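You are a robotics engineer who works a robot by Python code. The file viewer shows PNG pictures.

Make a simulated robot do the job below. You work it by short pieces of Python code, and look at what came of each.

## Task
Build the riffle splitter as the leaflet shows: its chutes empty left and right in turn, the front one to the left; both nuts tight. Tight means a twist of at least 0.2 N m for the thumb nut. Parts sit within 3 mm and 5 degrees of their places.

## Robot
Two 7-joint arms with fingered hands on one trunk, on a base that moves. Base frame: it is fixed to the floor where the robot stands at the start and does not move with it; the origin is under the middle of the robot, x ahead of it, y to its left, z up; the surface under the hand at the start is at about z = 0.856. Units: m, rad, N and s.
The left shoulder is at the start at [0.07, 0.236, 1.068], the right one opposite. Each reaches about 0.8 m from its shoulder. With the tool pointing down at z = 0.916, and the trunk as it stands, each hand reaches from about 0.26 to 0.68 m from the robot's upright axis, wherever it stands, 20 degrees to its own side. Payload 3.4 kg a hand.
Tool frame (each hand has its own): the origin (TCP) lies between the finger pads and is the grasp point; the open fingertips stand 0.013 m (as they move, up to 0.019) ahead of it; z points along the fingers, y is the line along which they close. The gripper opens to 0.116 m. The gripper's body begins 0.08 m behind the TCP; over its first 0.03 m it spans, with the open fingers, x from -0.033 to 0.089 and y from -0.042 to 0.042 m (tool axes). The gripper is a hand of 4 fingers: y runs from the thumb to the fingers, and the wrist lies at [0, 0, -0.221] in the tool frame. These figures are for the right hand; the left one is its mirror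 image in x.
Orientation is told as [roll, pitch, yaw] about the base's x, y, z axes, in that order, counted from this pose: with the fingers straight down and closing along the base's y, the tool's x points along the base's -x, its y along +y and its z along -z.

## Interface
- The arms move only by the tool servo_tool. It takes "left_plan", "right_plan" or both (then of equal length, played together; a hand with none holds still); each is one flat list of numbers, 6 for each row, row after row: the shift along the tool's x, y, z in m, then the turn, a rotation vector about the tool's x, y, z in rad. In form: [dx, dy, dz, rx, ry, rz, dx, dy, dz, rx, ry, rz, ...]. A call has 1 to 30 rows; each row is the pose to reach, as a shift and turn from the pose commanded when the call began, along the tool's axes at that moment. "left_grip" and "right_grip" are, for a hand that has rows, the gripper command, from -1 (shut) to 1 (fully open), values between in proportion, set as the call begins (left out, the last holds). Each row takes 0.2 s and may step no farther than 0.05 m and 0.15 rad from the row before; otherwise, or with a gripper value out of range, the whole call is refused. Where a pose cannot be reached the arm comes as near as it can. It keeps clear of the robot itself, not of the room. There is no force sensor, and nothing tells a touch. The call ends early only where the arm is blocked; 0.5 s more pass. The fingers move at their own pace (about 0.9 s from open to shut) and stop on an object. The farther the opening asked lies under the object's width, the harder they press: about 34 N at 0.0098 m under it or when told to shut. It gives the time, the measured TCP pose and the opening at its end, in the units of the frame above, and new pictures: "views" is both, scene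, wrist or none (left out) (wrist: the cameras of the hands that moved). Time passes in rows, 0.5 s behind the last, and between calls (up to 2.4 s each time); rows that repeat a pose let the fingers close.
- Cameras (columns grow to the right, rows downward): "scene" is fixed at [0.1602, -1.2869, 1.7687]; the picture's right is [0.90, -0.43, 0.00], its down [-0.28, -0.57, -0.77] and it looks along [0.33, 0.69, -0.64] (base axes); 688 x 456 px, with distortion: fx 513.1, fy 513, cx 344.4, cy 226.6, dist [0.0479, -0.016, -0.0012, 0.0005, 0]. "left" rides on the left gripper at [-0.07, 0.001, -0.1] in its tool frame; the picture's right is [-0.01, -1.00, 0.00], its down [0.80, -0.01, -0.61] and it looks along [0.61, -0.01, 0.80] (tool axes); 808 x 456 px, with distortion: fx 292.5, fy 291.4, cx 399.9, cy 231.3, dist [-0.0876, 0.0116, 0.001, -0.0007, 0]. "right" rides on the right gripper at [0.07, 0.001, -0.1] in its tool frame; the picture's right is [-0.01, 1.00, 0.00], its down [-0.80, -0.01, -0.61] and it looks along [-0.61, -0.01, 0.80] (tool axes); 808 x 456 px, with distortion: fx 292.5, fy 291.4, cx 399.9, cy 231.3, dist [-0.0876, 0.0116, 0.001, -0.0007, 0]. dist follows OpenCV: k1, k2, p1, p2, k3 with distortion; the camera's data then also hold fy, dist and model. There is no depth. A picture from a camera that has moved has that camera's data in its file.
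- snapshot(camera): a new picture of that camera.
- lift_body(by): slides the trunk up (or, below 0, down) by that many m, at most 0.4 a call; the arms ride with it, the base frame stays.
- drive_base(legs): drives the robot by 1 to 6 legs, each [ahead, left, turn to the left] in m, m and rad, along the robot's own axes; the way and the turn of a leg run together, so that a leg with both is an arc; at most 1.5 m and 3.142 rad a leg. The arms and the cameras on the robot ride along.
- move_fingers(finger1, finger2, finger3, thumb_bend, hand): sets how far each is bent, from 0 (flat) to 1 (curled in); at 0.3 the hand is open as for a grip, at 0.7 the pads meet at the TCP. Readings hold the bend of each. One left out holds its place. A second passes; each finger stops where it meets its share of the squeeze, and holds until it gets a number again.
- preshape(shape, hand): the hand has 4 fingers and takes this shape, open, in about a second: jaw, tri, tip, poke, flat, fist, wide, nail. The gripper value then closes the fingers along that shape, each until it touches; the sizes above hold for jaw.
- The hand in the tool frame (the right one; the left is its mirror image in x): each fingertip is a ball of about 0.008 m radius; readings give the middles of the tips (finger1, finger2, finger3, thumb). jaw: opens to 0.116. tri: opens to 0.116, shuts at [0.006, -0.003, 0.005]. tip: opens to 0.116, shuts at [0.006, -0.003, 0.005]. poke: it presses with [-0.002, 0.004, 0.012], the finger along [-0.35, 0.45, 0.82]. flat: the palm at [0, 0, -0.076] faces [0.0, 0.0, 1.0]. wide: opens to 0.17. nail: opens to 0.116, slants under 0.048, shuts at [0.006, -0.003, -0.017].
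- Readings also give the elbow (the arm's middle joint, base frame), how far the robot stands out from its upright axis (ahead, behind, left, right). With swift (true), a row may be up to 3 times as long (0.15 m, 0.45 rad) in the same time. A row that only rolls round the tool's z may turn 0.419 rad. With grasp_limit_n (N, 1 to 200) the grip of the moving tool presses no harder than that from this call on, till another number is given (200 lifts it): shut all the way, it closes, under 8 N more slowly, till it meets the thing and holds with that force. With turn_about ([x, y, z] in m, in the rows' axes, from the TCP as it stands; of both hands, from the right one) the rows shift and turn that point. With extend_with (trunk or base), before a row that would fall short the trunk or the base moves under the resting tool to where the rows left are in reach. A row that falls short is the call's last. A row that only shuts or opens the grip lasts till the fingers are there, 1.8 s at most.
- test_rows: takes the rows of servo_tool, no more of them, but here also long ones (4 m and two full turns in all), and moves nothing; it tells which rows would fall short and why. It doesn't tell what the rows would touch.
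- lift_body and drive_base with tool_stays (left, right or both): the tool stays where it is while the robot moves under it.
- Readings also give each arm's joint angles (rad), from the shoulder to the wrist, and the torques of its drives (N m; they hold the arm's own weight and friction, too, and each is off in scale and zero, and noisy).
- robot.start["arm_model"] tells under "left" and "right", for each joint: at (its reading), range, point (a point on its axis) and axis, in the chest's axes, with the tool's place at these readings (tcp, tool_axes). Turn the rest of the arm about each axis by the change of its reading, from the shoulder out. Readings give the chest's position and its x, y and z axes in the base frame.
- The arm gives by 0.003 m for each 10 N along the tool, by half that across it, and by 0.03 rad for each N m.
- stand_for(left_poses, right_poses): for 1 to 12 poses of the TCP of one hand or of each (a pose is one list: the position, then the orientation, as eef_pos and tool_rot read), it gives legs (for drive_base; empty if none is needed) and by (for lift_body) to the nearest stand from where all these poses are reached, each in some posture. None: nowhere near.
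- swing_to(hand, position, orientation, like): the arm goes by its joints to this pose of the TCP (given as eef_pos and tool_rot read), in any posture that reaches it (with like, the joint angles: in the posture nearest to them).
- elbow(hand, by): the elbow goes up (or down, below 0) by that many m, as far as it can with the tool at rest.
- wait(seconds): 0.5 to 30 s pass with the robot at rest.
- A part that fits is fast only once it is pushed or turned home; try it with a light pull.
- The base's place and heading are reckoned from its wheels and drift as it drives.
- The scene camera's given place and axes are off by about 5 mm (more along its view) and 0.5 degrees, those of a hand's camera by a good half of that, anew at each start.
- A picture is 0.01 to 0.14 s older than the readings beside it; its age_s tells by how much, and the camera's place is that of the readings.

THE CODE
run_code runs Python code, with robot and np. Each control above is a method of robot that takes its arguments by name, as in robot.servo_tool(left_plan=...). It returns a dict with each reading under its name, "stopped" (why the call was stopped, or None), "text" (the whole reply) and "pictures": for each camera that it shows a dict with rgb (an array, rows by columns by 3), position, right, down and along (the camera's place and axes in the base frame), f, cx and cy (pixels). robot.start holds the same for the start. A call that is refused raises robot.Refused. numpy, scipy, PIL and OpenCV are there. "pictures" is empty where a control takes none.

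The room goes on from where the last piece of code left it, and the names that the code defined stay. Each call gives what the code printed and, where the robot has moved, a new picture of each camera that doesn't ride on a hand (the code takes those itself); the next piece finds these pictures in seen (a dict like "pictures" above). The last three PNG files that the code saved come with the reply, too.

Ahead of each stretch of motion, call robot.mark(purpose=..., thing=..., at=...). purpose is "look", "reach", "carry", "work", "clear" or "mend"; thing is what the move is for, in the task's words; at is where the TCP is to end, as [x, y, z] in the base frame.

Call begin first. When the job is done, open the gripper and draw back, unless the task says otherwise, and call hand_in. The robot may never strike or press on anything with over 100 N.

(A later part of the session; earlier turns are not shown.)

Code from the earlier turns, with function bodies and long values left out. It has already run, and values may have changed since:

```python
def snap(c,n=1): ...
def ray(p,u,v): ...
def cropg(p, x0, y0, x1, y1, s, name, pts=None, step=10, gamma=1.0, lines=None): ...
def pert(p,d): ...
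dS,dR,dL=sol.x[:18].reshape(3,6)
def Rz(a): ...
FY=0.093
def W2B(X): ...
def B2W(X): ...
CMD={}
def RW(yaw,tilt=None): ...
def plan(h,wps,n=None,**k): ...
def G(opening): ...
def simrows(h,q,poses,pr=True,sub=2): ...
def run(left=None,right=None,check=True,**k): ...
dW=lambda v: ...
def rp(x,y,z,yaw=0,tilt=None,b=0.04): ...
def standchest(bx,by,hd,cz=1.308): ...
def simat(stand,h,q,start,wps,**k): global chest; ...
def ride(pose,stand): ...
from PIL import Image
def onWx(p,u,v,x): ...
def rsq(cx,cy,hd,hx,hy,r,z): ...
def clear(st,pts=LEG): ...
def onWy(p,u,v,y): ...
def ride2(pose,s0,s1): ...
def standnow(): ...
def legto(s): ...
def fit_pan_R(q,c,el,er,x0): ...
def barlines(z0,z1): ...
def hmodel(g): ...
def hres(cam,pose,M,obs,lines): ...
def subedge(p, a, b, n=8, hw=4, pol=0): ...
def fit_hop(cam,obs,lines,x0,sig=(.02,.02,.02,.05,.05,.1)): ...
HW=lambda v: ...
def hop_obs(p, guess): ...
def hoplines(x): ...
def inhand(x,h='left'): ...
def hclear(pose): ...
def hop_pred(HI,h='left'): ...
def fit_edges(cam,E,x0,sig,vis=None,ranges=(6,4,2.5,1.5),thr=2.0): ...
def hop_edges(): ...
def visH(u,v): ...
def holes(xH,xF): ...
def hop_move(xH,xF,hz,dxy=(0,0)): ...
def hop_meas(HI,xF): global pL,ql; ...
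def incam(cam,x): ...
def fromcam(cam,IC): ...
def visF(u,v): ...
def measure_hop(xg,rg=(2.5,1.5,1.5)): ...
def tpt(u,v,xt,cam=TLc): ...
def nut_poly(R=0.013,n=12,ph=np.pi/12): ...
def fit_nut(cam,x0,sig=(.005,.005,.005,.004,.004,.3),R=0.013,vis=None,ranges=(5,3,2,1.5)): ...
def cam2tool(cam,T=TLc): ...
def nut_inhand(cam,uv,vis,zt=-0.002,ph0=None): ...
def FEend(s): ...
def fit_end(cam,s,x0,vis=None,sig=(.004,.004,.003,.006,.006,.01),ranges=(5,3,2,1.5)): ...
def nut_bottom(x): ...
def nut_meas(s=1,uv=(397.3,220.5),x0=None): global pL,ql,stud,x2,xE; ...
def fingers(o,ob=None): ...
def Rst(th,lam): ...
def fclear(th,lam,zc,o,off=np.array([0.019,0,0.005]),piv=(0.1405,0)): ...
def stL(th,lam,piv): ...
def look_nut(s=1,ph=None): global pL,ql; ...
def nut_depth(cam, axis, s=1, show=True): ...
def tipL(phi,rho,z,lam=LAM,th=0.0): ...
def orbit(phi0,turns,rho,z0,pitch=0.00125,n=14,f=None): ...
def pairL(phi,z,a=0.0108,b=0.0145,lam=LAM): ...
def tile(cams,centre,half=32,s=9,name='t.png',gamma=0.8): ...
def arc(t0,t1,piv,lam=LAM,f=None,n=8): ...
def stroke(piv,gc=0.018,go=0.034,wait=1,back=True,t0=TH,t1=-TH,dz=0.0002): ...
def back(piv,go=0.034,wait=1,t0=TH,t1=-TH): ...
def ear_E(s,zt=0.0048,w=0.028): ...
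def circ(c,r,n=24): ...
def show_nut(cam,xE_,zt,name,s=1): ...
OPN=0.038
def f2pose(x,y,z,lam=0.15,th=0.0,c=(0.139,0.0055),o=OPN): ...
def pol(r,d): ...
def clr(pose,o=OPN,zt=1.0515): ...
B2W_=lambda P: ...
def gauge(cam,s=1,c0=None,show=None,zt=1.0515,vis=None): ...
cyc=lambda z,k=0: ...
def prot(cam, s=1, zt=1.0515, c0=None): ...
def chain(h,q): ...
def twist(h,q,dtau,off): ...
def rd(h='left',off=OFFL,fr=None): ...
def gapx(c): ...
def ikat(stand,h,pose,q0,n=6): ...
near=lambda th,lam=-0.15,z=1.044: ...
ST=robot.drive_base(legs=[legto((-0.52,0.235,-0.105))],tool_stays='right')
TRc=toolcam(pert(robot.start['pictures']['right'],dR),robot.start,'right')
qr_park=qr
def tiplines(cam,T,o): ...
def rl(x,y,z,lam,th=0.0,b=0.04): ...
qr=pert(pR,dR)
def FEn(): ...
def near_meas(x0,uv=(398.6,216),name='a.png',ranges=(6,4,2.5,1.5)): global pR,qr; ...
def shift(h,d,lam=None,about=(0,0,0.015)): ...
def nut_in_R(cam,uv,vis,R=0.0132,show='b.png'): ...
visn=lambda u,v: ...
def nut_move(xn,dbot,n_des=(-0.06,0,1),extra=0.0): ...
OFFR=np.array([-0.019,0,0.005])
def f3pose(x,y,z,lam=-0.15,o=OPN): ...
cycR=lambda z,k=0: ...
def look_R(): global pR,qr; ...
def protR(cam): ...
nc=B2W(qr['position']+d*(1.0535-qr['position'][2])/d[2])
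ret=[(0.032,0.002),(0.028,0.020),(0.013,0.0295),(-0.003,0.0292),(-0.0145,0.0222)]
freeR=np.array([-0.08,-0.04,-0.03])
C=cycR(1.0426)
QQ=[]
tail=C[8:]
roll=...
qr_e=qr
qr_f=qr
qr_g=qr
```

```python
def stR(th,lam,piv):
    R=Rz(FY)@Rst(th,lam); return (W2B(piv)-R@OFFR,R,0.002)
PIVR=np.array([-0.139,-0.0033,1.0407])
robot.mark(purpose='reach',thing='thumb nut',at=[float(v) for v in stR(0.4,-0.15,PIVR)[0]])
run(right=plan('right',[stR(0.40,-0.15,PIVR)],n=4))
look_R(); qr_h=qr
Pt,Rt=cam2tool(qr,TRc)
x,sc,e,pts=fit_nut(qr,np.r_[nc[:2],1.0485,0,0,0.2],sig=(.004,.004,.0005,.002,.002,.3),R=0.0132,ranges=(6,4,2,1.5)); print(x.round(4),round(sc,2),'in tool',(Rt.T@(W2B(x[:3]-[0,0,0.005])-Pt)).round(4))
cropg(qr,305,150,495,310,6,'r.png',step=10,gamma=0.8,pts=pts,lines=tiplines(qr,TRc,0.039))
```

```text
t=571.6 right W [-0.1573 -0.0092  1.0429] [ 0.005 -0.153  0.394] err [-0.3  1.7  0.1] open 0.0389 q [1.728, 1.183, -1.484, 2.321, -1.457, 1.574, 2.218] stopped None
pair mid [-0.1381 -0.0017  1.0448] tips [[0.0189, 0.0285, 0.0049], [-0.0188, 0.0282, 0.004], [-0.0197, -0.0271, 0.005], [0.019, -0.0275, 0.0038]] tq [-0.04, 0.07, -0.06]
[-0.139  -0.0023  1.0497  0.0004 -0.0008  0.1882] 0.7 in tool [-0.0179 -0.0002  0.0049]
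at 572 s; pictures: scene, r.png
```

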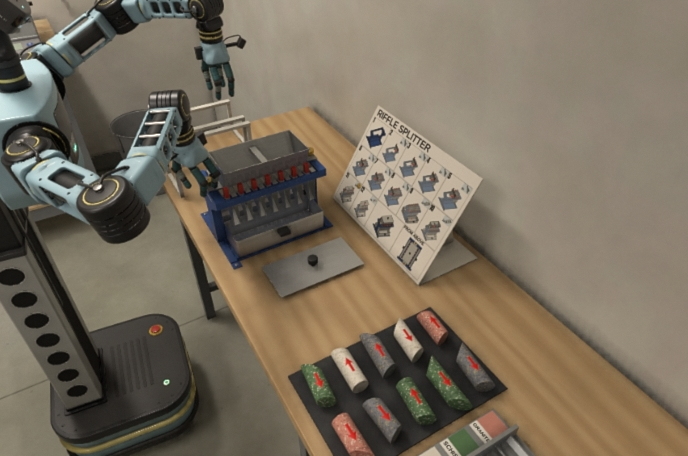

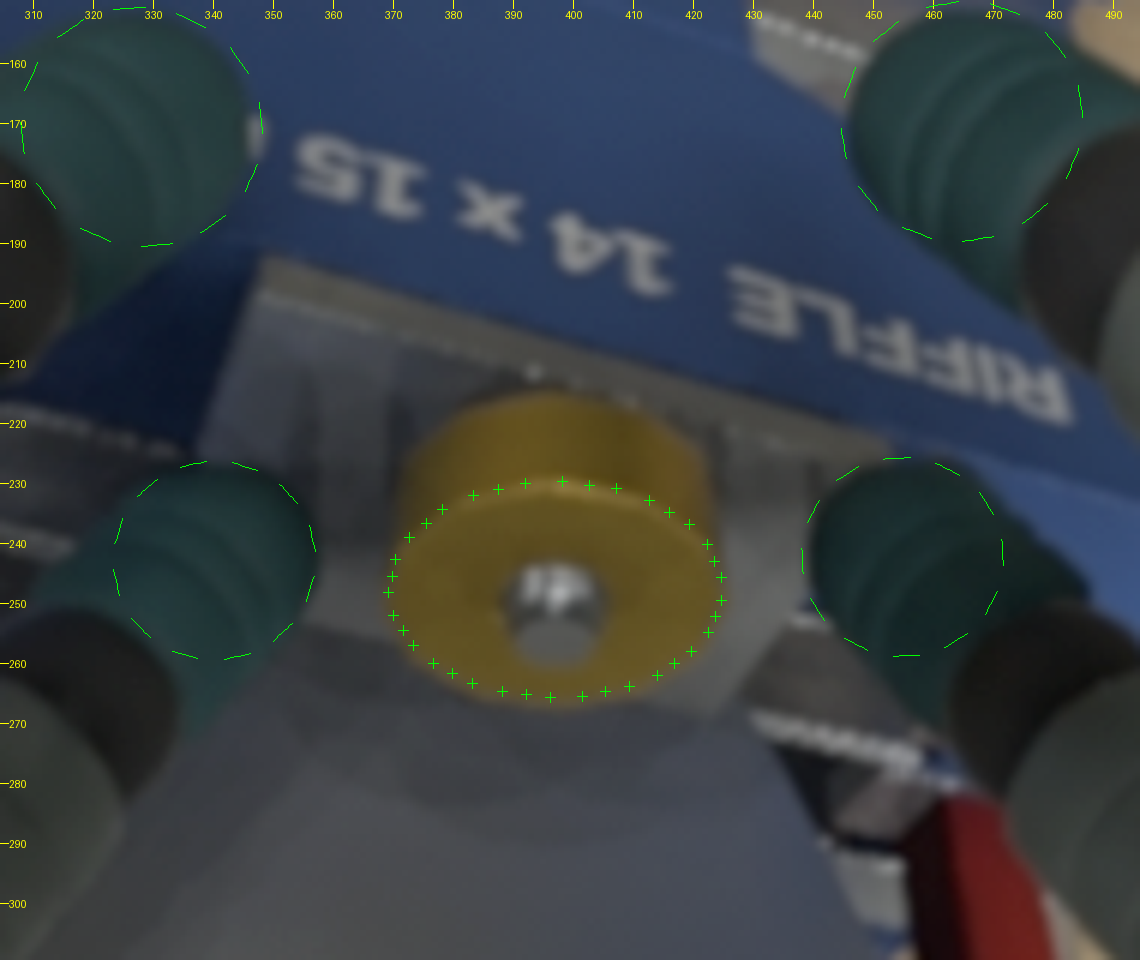

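```python
freeR=np.array([-0.06,0.0,-0.03])
def arcR(t0,t1,n): return [stR(t0+(t1-t0)*k/n,-0.15,PIVR)[:2] for k in range(1,n+1)]
robot.mark(purpose='work',thing='thumb nut',at=[float(v) for v in stR(-0.2,-0.15,PIVR)[0]])
run(right=[CMD['right']],right_grip=-1,grasp_limit_n=200,quiet=True); print(ST['time']); rd('right',OFFR,freeR); look_R(); QQ=[qr]
for t0,t1,n in((0.40,0.16,2),(0.16,-0.02,2),(-0.02,-0.2,2)):
    run(right=arcR(t0,t1,n),quiet=True); print(t1,ST['time'],end=' '); r=rd('right',OFFR,freeR); look_R(); QQ.append(qr)
    if r[2]<-0.38 or abs(r[0])>9: break
TH_=t1
tile(QQ,[nc[0],nc[1],1.044],half=36,s=6)
```

```text
576.7
tq [-0.03 -0.04 -0.02] Fx,Fy,T [-0.062  0.222 -0.014]
pair mid [-0.1388 -0.0007  1.0427] tips [[0.0192, 0.0041, 0.004], [-0.0192, 0.0173, 0.0035], [-0.0191, -0.0173, 0.004], [0.0188, -0.0046, 0.0018]] tq [-0.03, -0.04, -0.02]
0.16 578.3 tq [-0.38 -0.08  0.02] Fx,Fy,T [-1.339 -0.539 -0.04 ]
pair mid [-0.1378 -0.0015  1.0422] tips [[0.0192, 0.0041, 0.004], [-0.0192, 0.0173, 0.0035], [-0.0191, -0.0173, 0.004], [0.0188, -0.0046, 0.0018]] tq [-0.38, -0.08, 0.02]
-0.02 579.8 tq [-0.11 -0.06  0.  ] Fx,Fy,T [-0.306  0.176 -0.034]
pair mid [-0.1385 -0.0009  1.0422] tips [[0.0192, 0.0041, 0.004], [-0.0192, 0.0173, 0.0035], [-0.0191, -0.0173, 0.004], [0.0188, -0.0046, 0.0018]] tq [-0.11, -0.06, 0.0]
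-0.2 581.3 tq [-0.25 -0.19 -0.09] Fx,Fy,T [-1.019  0.6    0.049]
pair mid [-0.1383 -0.0027  1.0431] tips [[0.0192, 0.0041, 0.004], [-0.0192, 0.0173, 0.0035], [-0.0191, -0.0173, 0.004], [0.0188, -0.0046, 0.0018]] tq [-0.25, -0.19, -0.09]
397 244
399 244
397 245
400 243
at 582 s; pictures: scene, r.png, t.png
```

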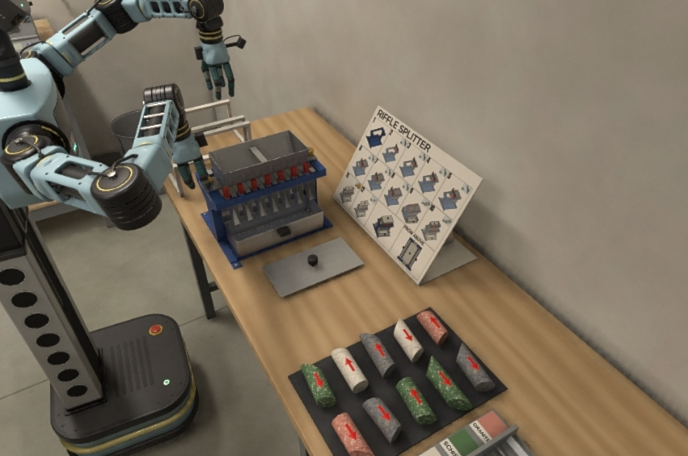

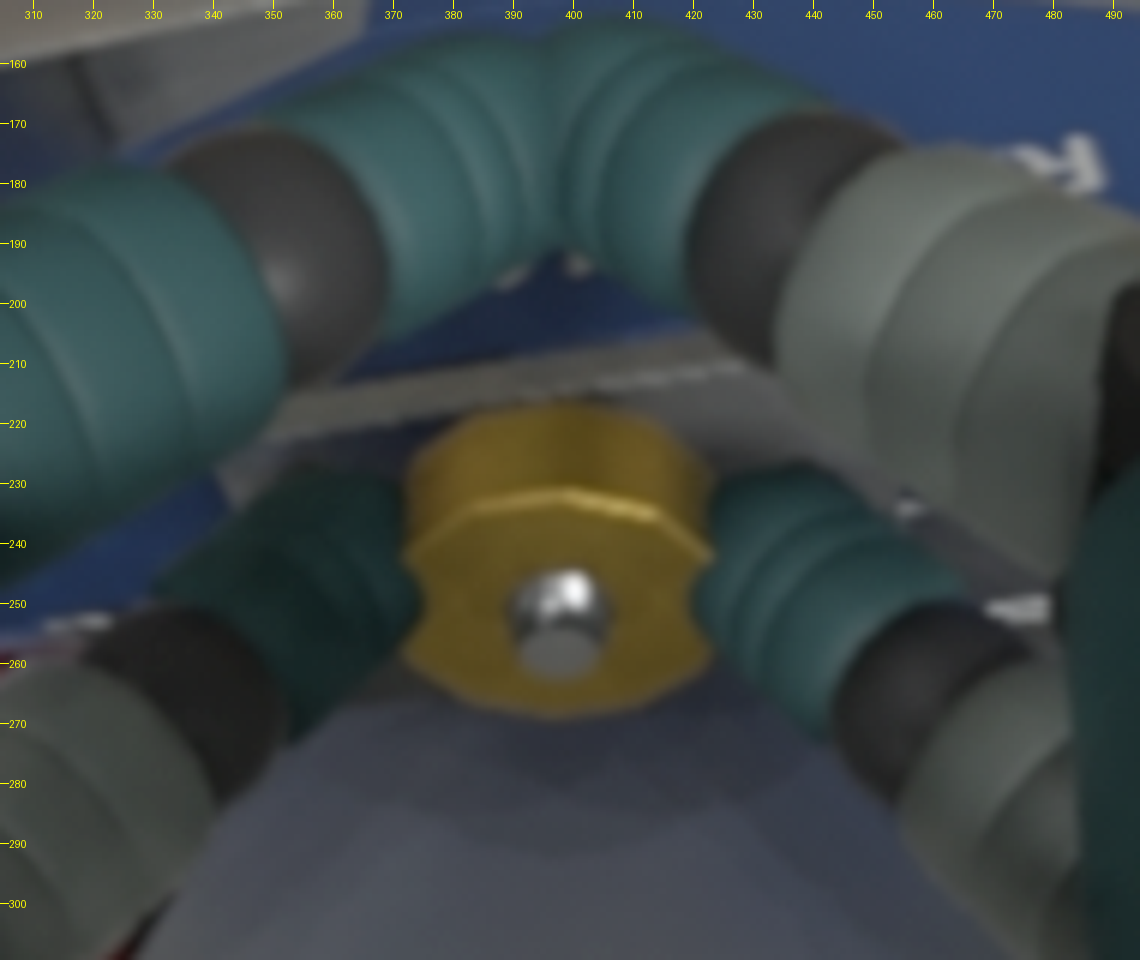

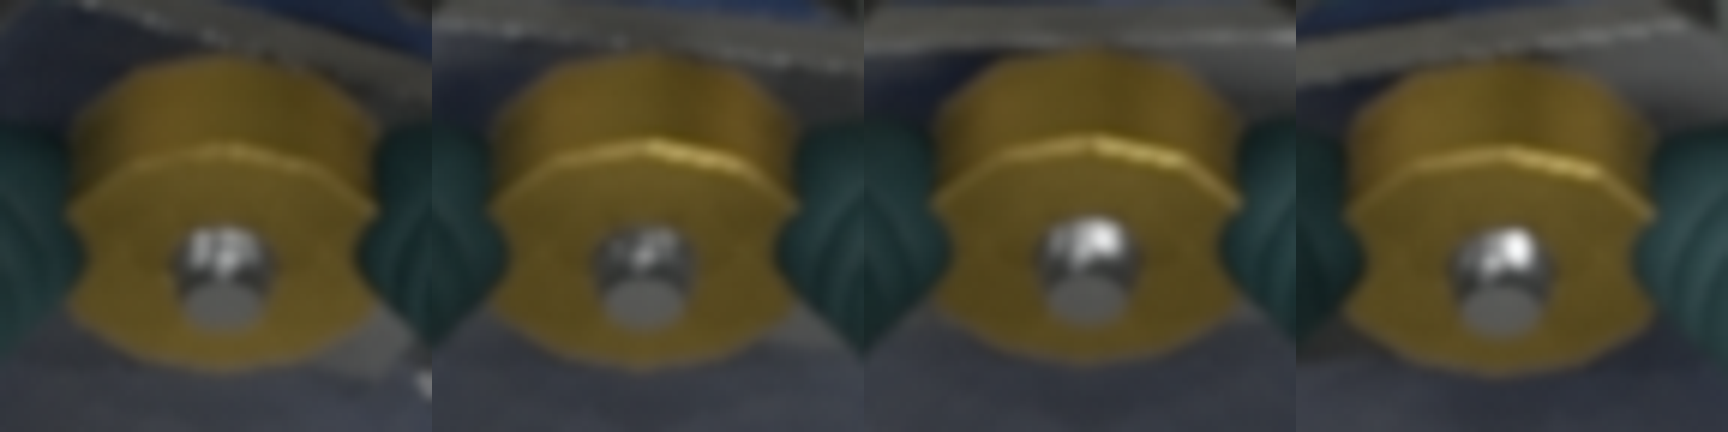

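```python
robot.mark(purpose='work',thing='thumb nut',at=[float(v) for v in f3pose(*ret[-1],1.0412)[0]])
run(right=[CMD['right']]+plan('right',[f3pose(*ret[-1],1.0412)],n=3)+cycR(1.0412),right_grip=G(OPN))
look_R(); qr_i=qr; protR(qr)
tile([qr_f,qr_g,qr_i],[nc[0],nc[1],1.044],half=38,s=7)
```

```text
t=586.8 right W [-0.1466  0.0062  1.0432] [-0.002 -0.147  0.003] err [-1.1  3.4 -0.1] open 0.0379 q [1.765, 1.065, -1.522, 2.283, -1.492, 1.613, 2.684] stopped None
pair mid [-0.1265  0.0044  1.0424] tips [[0.0183, 0.0273, 0.0048], [-0.0188, 0.0265, 0.0036], [-0.0189, -0.0264, 0.004], [0.0181, -0.0267, 0.0051]] tq [-0.11, -0.08, -0.01]
nut blob 384.3 223.77 area 2734 ear edge 187.39 diff 36.38
384 227
380 221
385 227
at 587 s; pictures: scene, r.png, t.png
```

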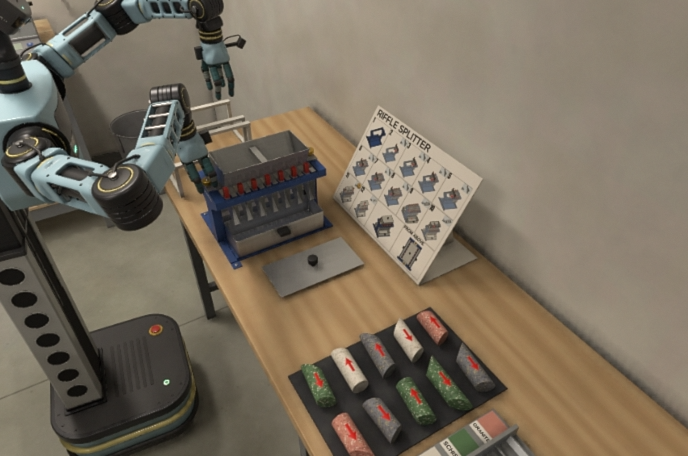

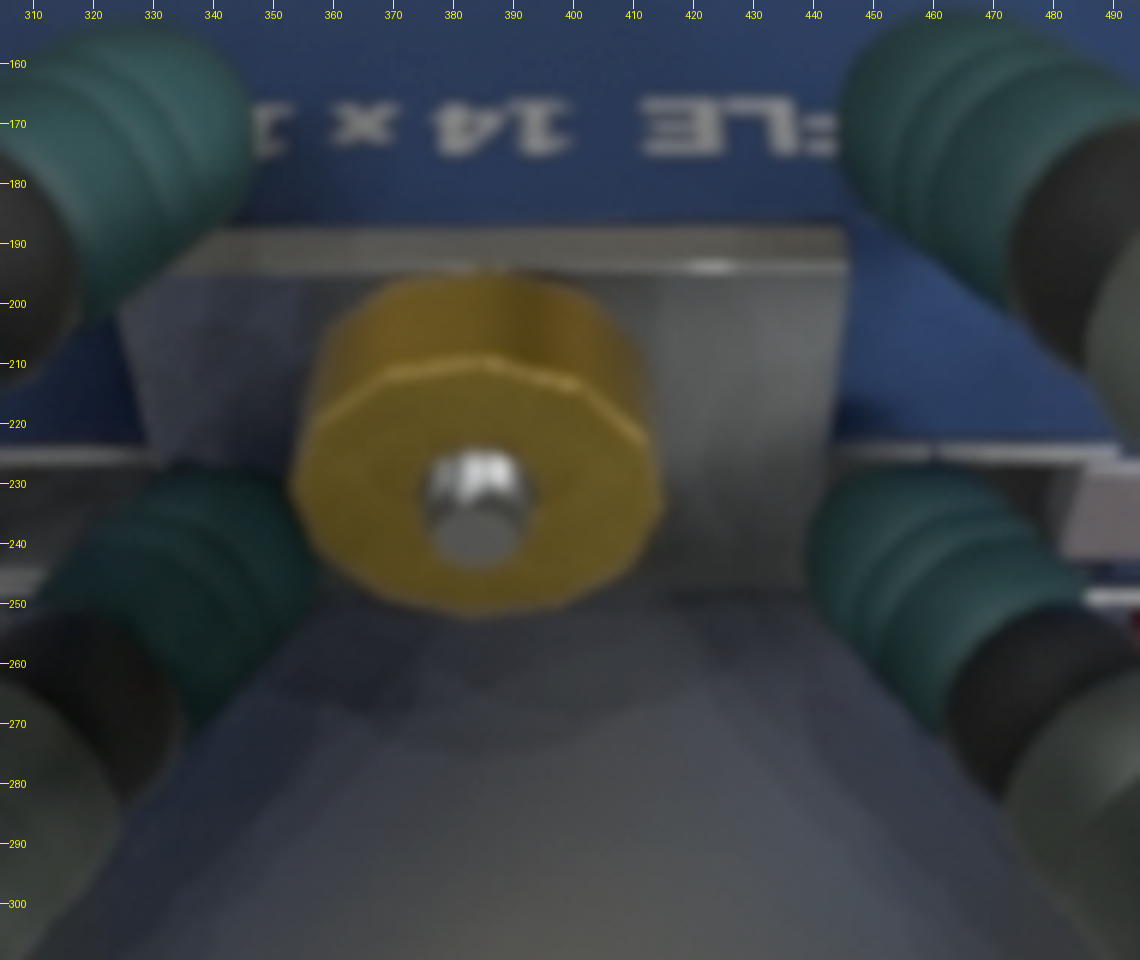

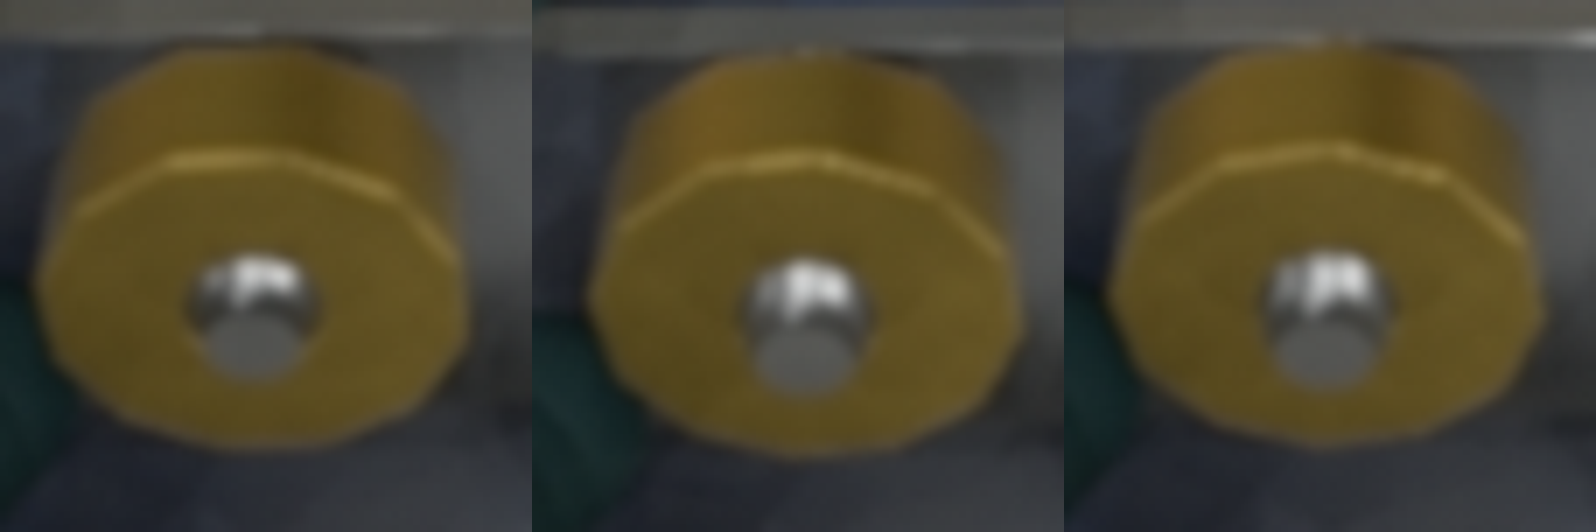

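```python
robot.mark(purpose='work',thing='thumb nut',at=[float(v) for v in stR(-0.2,-0.15,PIVR)[0]])
run(right=plan('right',[stR(0.42,-0.15,PIVR)],n=4),quiet=True)
look_R(); QQ=[qr]
first=True
for t0,t1,n in((0.42,0.14,2),(0.14,-0.04,2),(-0.04,-0.22,2)):
    if first: run(right=[CMD['right']]*2+arcR(t0,t1,n),right_grip=-1,quiet=True); first=False
    else: run(right=arcR(t0,t1,n),quiet=True)
    print(t1,ST['time'],end=' '); r=rd('right',OFFR,freeR); look_R(); QQ.append(qr)
    if r[2]<-0.38 or abs(r[0])>9: break
TH_=t1
tile(QQ,[nc[0],nc[1],1.044],half=36,s=6)
```

```text
pair mid [-0.138  -0.001   1.0447] tips [[0.0183, 0.0273, 0.0048], [-0.0188, 0.0265, 0.0036], [-0.0189, -0.0264, 0.004], [0.0181, -0.0267, 0.0051]] tq [0.06, 0.06, 0.01]
0.14 591.4 tq [-0.08 -0.07  0.11] Fx,Fy,T [-0.241  0.309 -0.148]
pair mid [-0.1378 -0.0026  1.0444] tips [[0.0194, 0.0051, 0.0054], [-0.019, 0.0172, 0.0041], [-0.0192, -0.0163, 0.0036], [0.0183, -0.0036, 0.003]] tq [-0.08, -0.07, 0.11]
-0.04 592.3 tq [0.   0.04 0.24] Fx,Fy,T [ 0.361  0.155 -0.276]
pair mid [-0.1386 -0.002   1.0432] tips [[0.0194, 0.0051, 0.0054], [-0.019, 0.0172, 0.0041], [-0.0192, -0.0163, 0.0036], [0.0183, -0.0036, 0.003]] tq [0.0, 0.04, 0.24]
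-0.22 593.2 tq [-0.42  0.07  0.38] Fx,Fy,T [-1.37  -0.342 -0.408]
pair mid [-0.1385 -0.0012  1.0439] tips [[0.0194, 0.0051, 0.0054], [-0.019, 0.0172, 0.0041], [-0.0192, -0.0163, 0.0036], [0.0183, -0.0036, 0.003]] tq [-0.42, 0.07, 0.38]
398 240
401 241
399 243
397 242
at 593 s; pictures: scene, r.png, t.png
```

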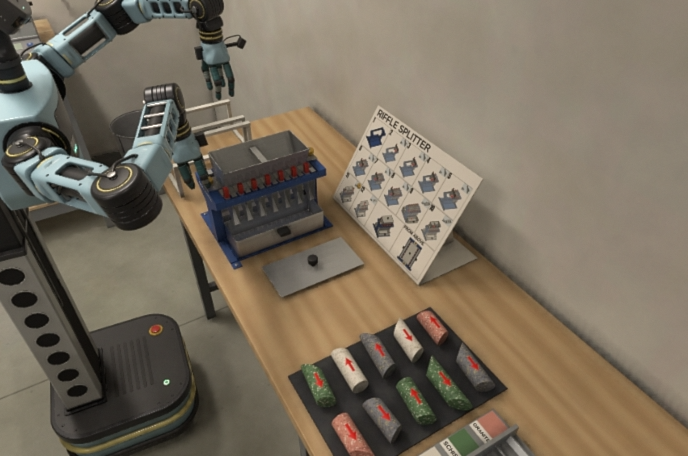

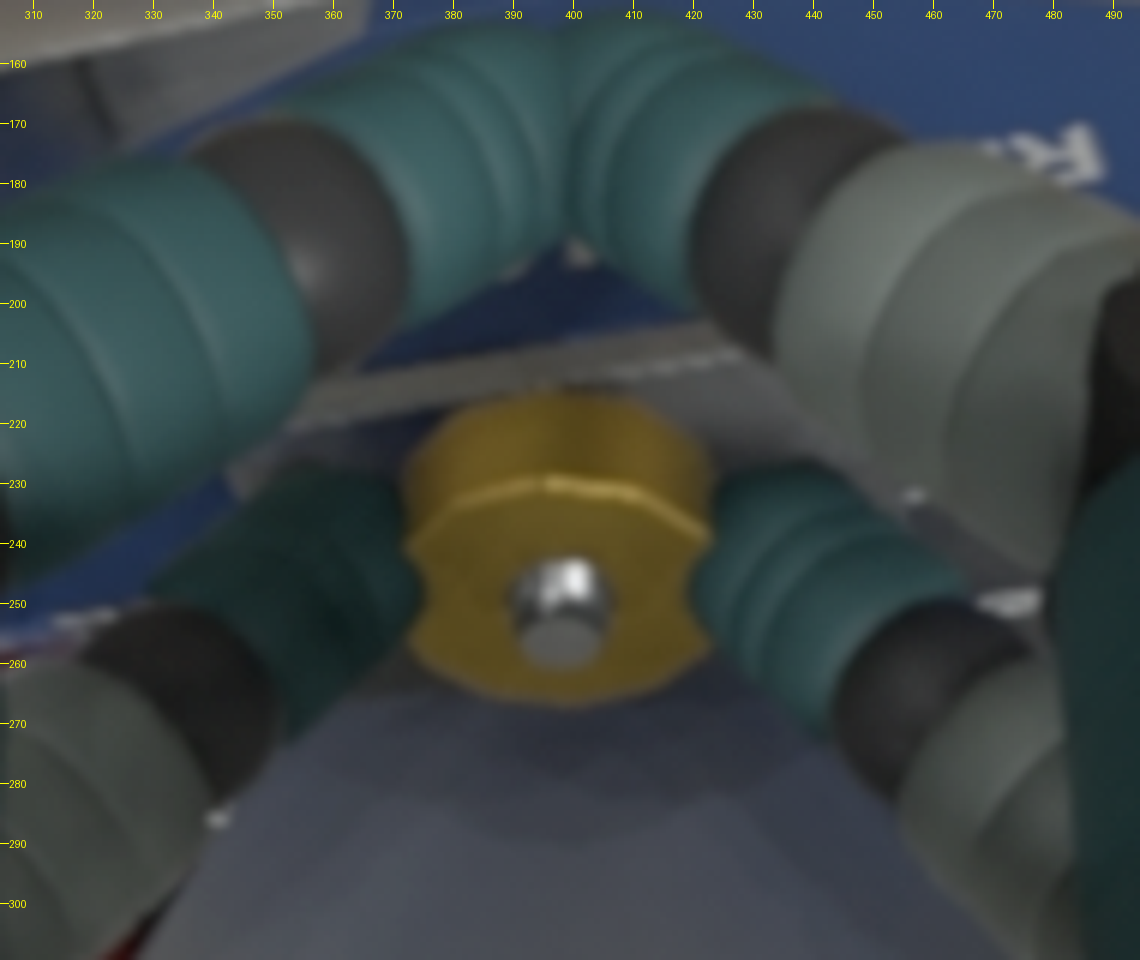

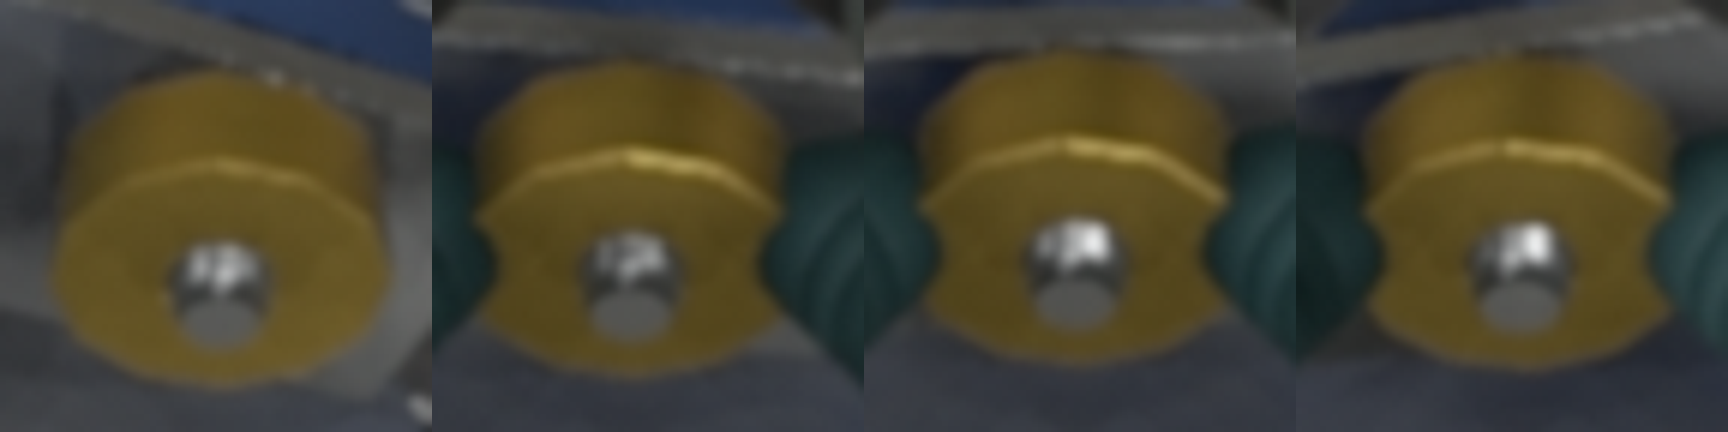

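```python
qr_t=qr
run(right=arcR(-0.22,-0.15,1),quiet=True); r=rd('right',OFFR,freeR); look_R(); qr_u=qr; print(ST['right_joint angles'])
tile([qr_t,qr_u],[nc[0],nc[1],1.044],half=36,s=10)
```

```text
tq [-0.4   0.29  0.1 ] Fx,Fy,T [-1.056 -1.57  -0.101]
pair mid [-0.1379 -0.0017  1.0436] tips [[0.0194, 0.0051, 0.0054], [-0.019, 0.0172, 0.0041], [-0.0192, -0.0163, 0.0036], [0.0183, -0.0036, 0.003]] tq [-0.4, 0.29, 0.1]
[1.768, 1.086, -1.515, 2.33, -1.489, 1.635, 2.861]
397 242
398 242
at 594 s; pictures: scene, r.png, t.png
```

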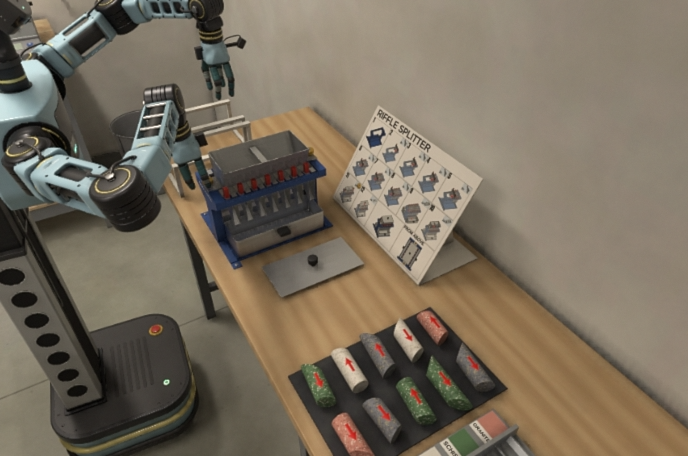

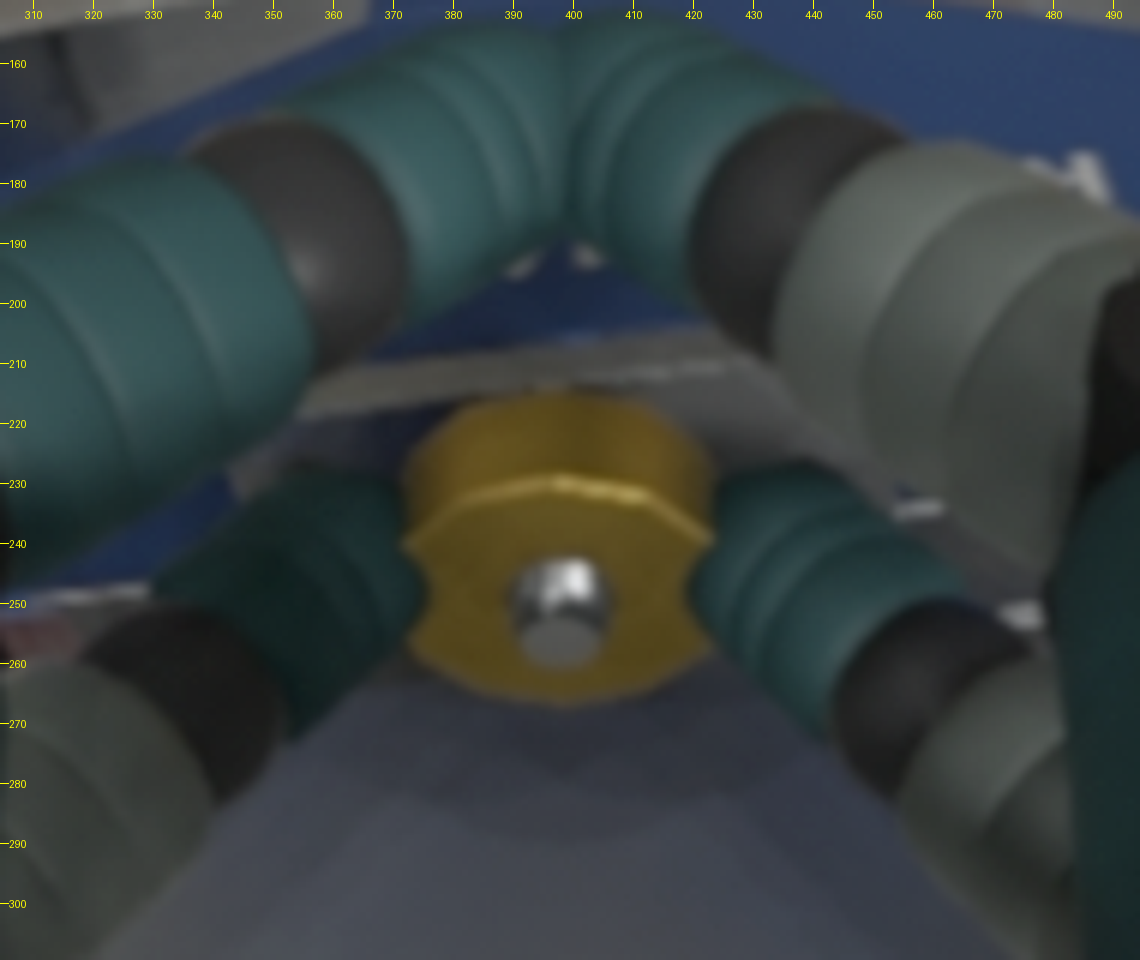

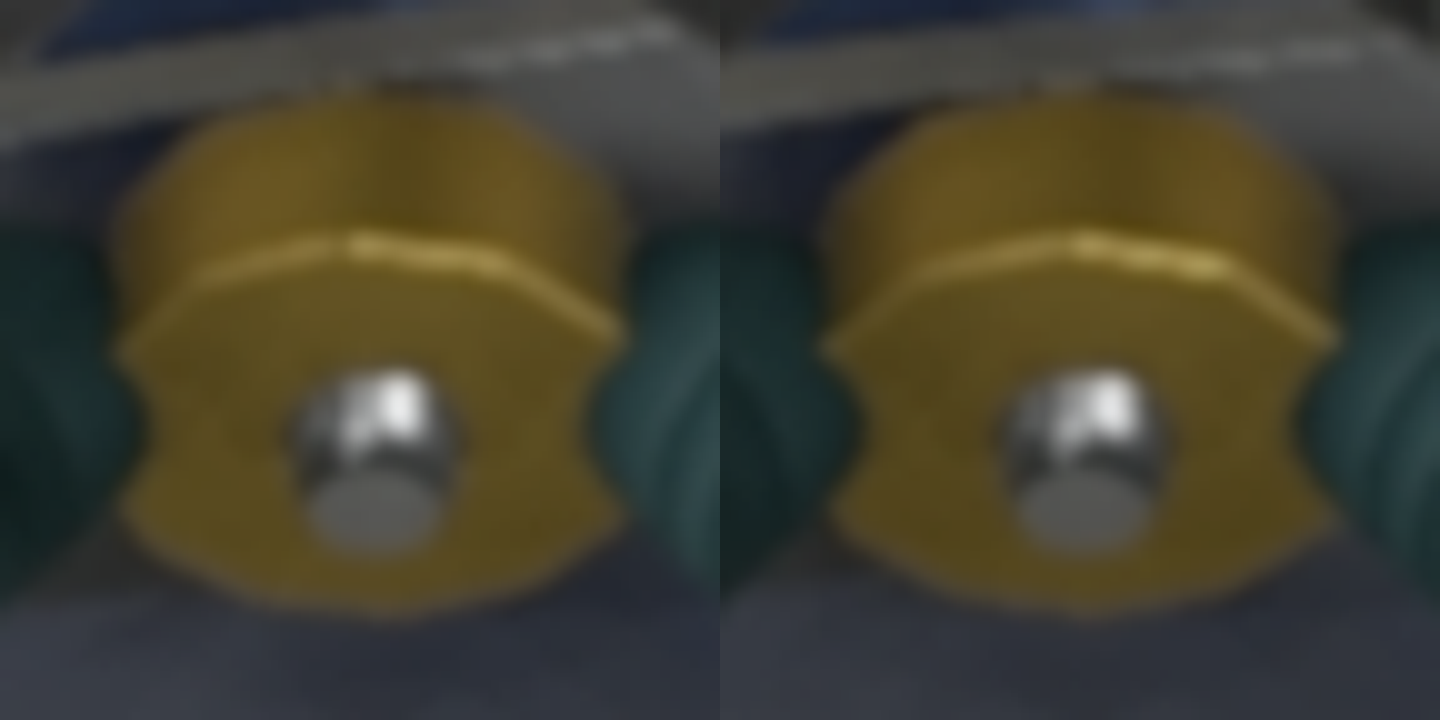

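```python
d=ray(qr_park,292,113); K=B2W(qr_park['position']+d*(0.885-qr_park['position'][2])/d[2]); print(K)
def pinchR(p,yaw=np.pi/2,b=0.03):
    R=RW(yaw); return (W2B(p)-R@OFFR,R,b)
tgt=pinchR([K[0],K[1],0.917])
up=(CMD['right'][0]+dW([-0.004,0,0.035]),CMD['right'][1],0.012)
wps=[up,rp(-0.16,-0.17,1.07,0.5,b=0.08),rp(0.0,-0.25,0.985,np.pi/2-0.1,b=0.05),tgt]
ps=[CMD['right']]*2+plan('right',wps); print(len(ps)); simrows('right',ST['right_joint angles'],ps)
robot.mark(purpose='reach',thing='lid',at=[float(v) for v in pinchR([K[0],K[1],0.877])[0]])
run(right=ps,right_grip=G(0.044))
pR=snap('right',8); qr=pert(pR,dR); Image.fromarray(pR['rgb']).resize((1616,912),Image.BICUBIC).save('r.png'); qr_l1=qr
```

```text
[ 0.0314 -0.2254  0.885 ]
17
[ 1.48  0.78 -1.6   0.86 -1.56  1.46 -0.02] maxerr 0.0 0.0 elbow [ 0.28 -0.41 -0.02]
t=598.6 right W [ 0.0301 -0.242   0.922 ] [ 0.    -0.001  1.57 ] err [-1.2  2.4  0. ] open 0.0444 q [1.485, 0.791, -1.593, 0.887, -1.566, 1.464, -0.007] stopped None
at 599 s; pictures: scene, r.png
```

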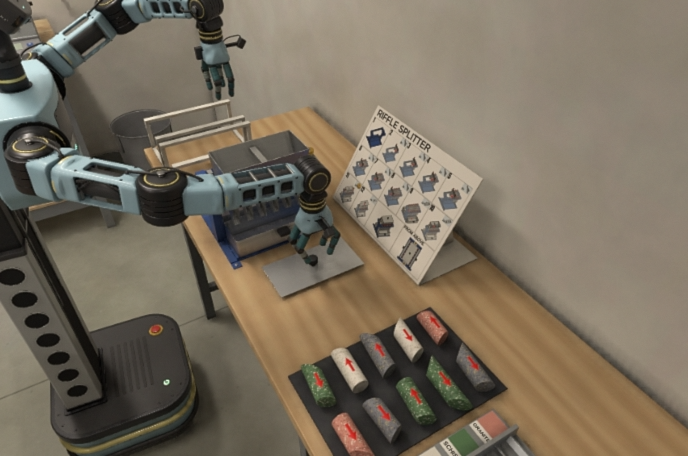

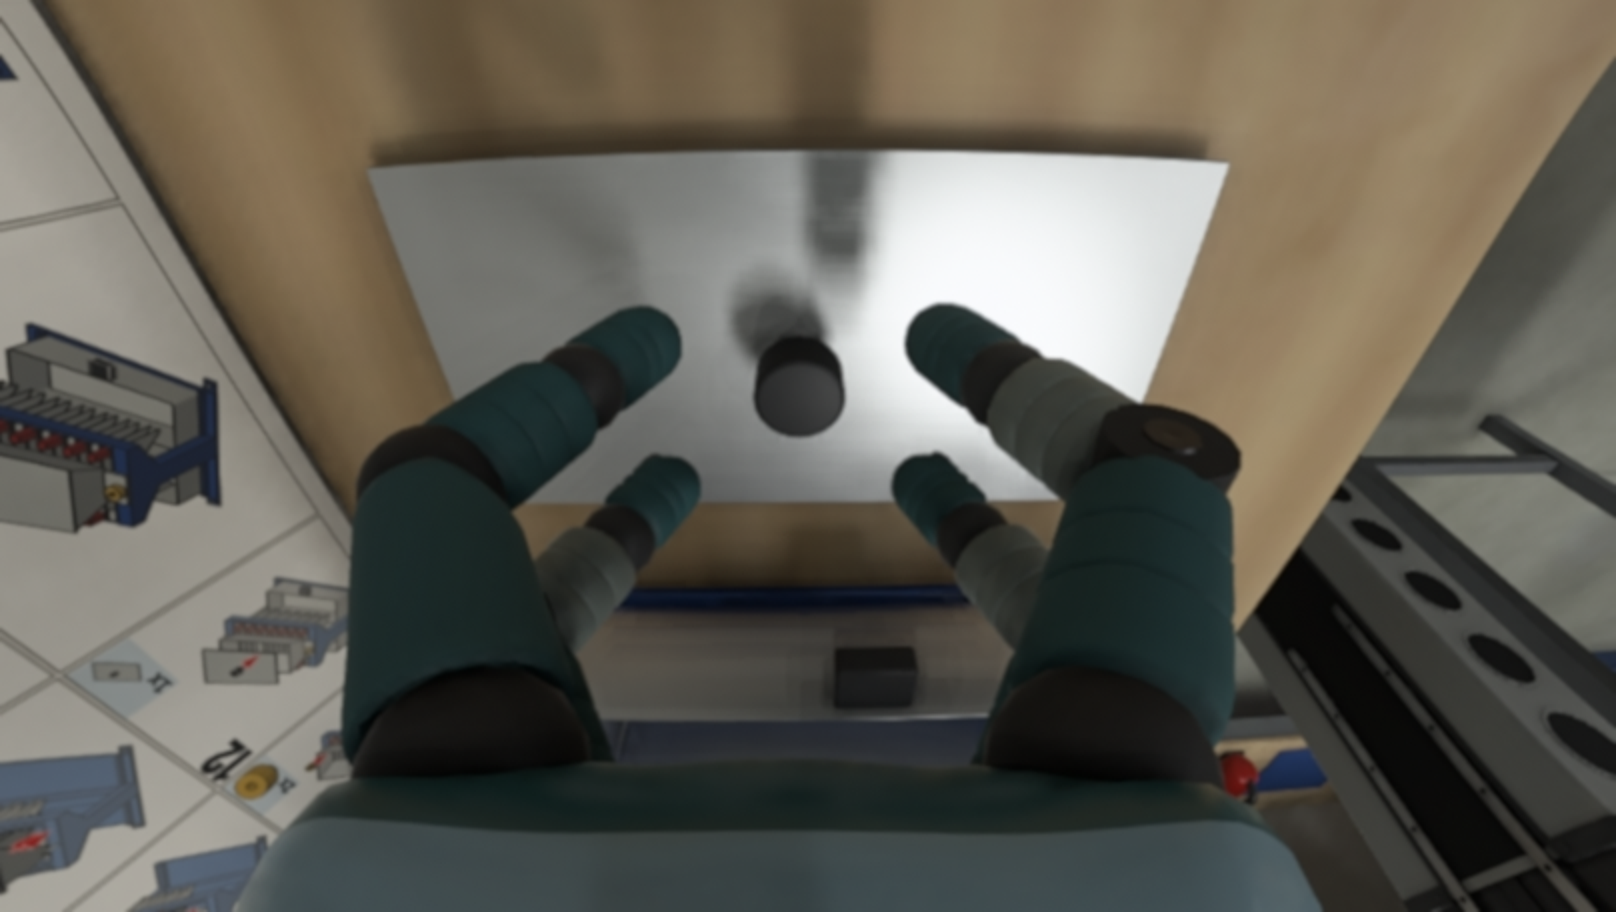

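```python
def tri2(c1,uv1,c2,uv2):
    d1=ray(c1,*uv1); d0=ray(c2,*uv2); t=np.linalg.lstsq(np.c_[d1,-d0],c2['position']-c1['position'],rcond=None)[0]
    a=B2W(c1['position']+t[0]*d1); b=B2W(c2['position']+t[1]*d0); return (a+b)/2,np.linalg.norm(a-b)
def onz(c,uv,z):
    d=ray(c,*uv); return B2W(c['position']+d*(z-c['position'][2])/d[2])
cropg(qr_l1,360,150,440,230,10,'a.png',gamma=0.6); cropg(qr_park,250,60,340,150,9,'b.png',gamma=0.6)
for z in (0.858,0.862,0.866):
    print(z,[onz(qr_l1,uv,z)[:2].round(4) for uv in((184,84),(614,80.5),(400,251))],[onz(qr_park,uv,z)[:2].round(4) for uv in((165,171),(499,166))])
```

```text
0.858 [array([ 0.1505, -0.2855]), array([-0.0859, -0.2853]), array([ 0.0327, -0.1623])] [array([ 0.1527, -0.1629]), array([-0.0876, -0.1627])]
0.862 [array([ 0.1477, -0.2861]), array([-0.0831, -0.2859]), array([ 0.0327, -0.1659])] [array([ 0.1479, -0.1669]), array([-0.0857, -0.1668])]
0.866 [array([ 0.1448, -0.2867]), array([-0.0803, -0.2865]), array([ 0.0327, -0.1694])] [array([ 0.1432, -0.1709]), array([-0.0838, -0.1708])]
at 599 s; pictures: a.png, b.png
```

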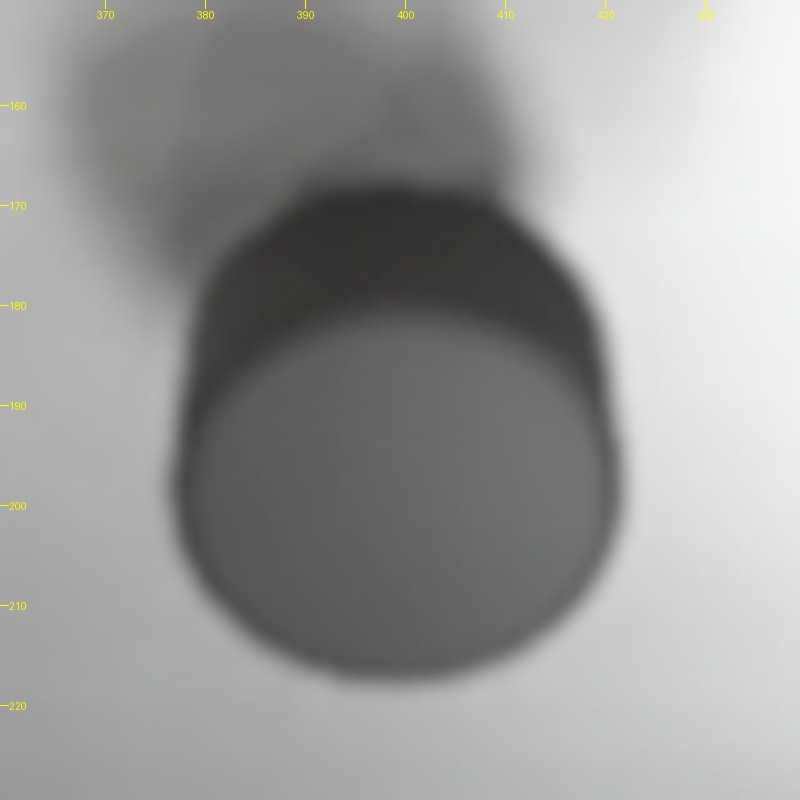

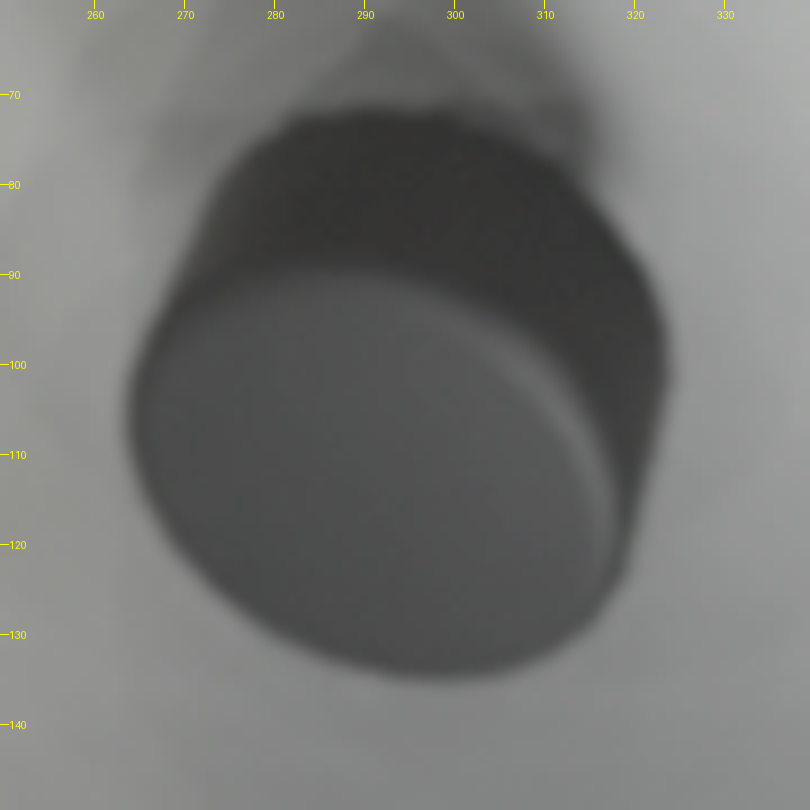

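```python
Kt,err=tri2(qr_l1,(399.2,199.2),qr_park,(291.5,112.7)); print(Kt.round(4),err)
for z in (0.880,0.885,0.890,0.895): print(z,onz(qr_l1,(399.2,199.2),z).round(4),onz(qr_park,(291.5,112.7),z).round(4),np.linalg.norm(onz(qr_l1,(376.5,198),z)-onz(qr_l1,(422,198),z)).round(4))
# head's lower front edge
for z in (0.865,0.87,0.875,0.88): print(z,onz(qr_l1,(399.2,168),z).round(4))
Pt,Rt=cam2tool(qr_l1,TRc); print('pair',B2W(Pt+Rt@OFFR).round(4))
```

```text
[ 0.0327 -0.2237  0.8825] 0.00025659280169843863
0.88 [ 0.0327 -0.2221  0.88  ] [ 0.0337 -0.2221  0.88  ] 0.0265
0.885 [ 0.0326 -0.2251  0.885 ] [ 0.0316 -0.2256  0.885 ] 0.0255
0.89 [ 0.0326 -0.2281  0.89  ] [ 0.0294 -0.2291  0.89  ] 0.0246
0.895 [ 0.0325 -0.2312  0.895 ] [ 0.0273 -0.2326  0.895 ] 0.0237
0.865 [ 0.0325 -0.2348  0.865 ]
0.87 [ 0.0325 -0.2372  0.87  ]
0.875 [ 0.0325 -0.2395  0.875 ]
0.88 [ 0.0324 -0.2419  0.88  ]
pair [ 0.0334 -0.2212  0.9186]
at 599 s; pictures: none, as the robot has not moved
```

```python
tg=shift('right',[-0.001,-0.0043,-0.040])
run(right=plan('right',[tg],v=0.025,v1=0.005,acc=0.008))
look_R(); qr_l2=qr
cropg(qr,305,150,495,310,6,'r.png',step=10,gamma=0.6,lines=tiplines(qr,TRc,0.044))
```

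```text
t=599.6 right W [ 0.0288 -0.2463  0.8822] [-0.002 -0.001  1.57 ] err [-1.5  2.4  0.2] open 0.0444 q [1.41, 0.766, -1.597, 0.831, -1.566, 1.386, -0.037] stopped None
pair mid [ 0.0309 -0.2251  0.8792] tips [[0.0192, 0.0295, 0.0044], [-0.0187, 0.0299, 0.0035], [-0.0194, -0.0301, 0.0041], [0.0178, -0.0296, 0.0051]] tq [-0.07, -0.02, 0.0]
at 600 s; pictures: scene, r.png
```

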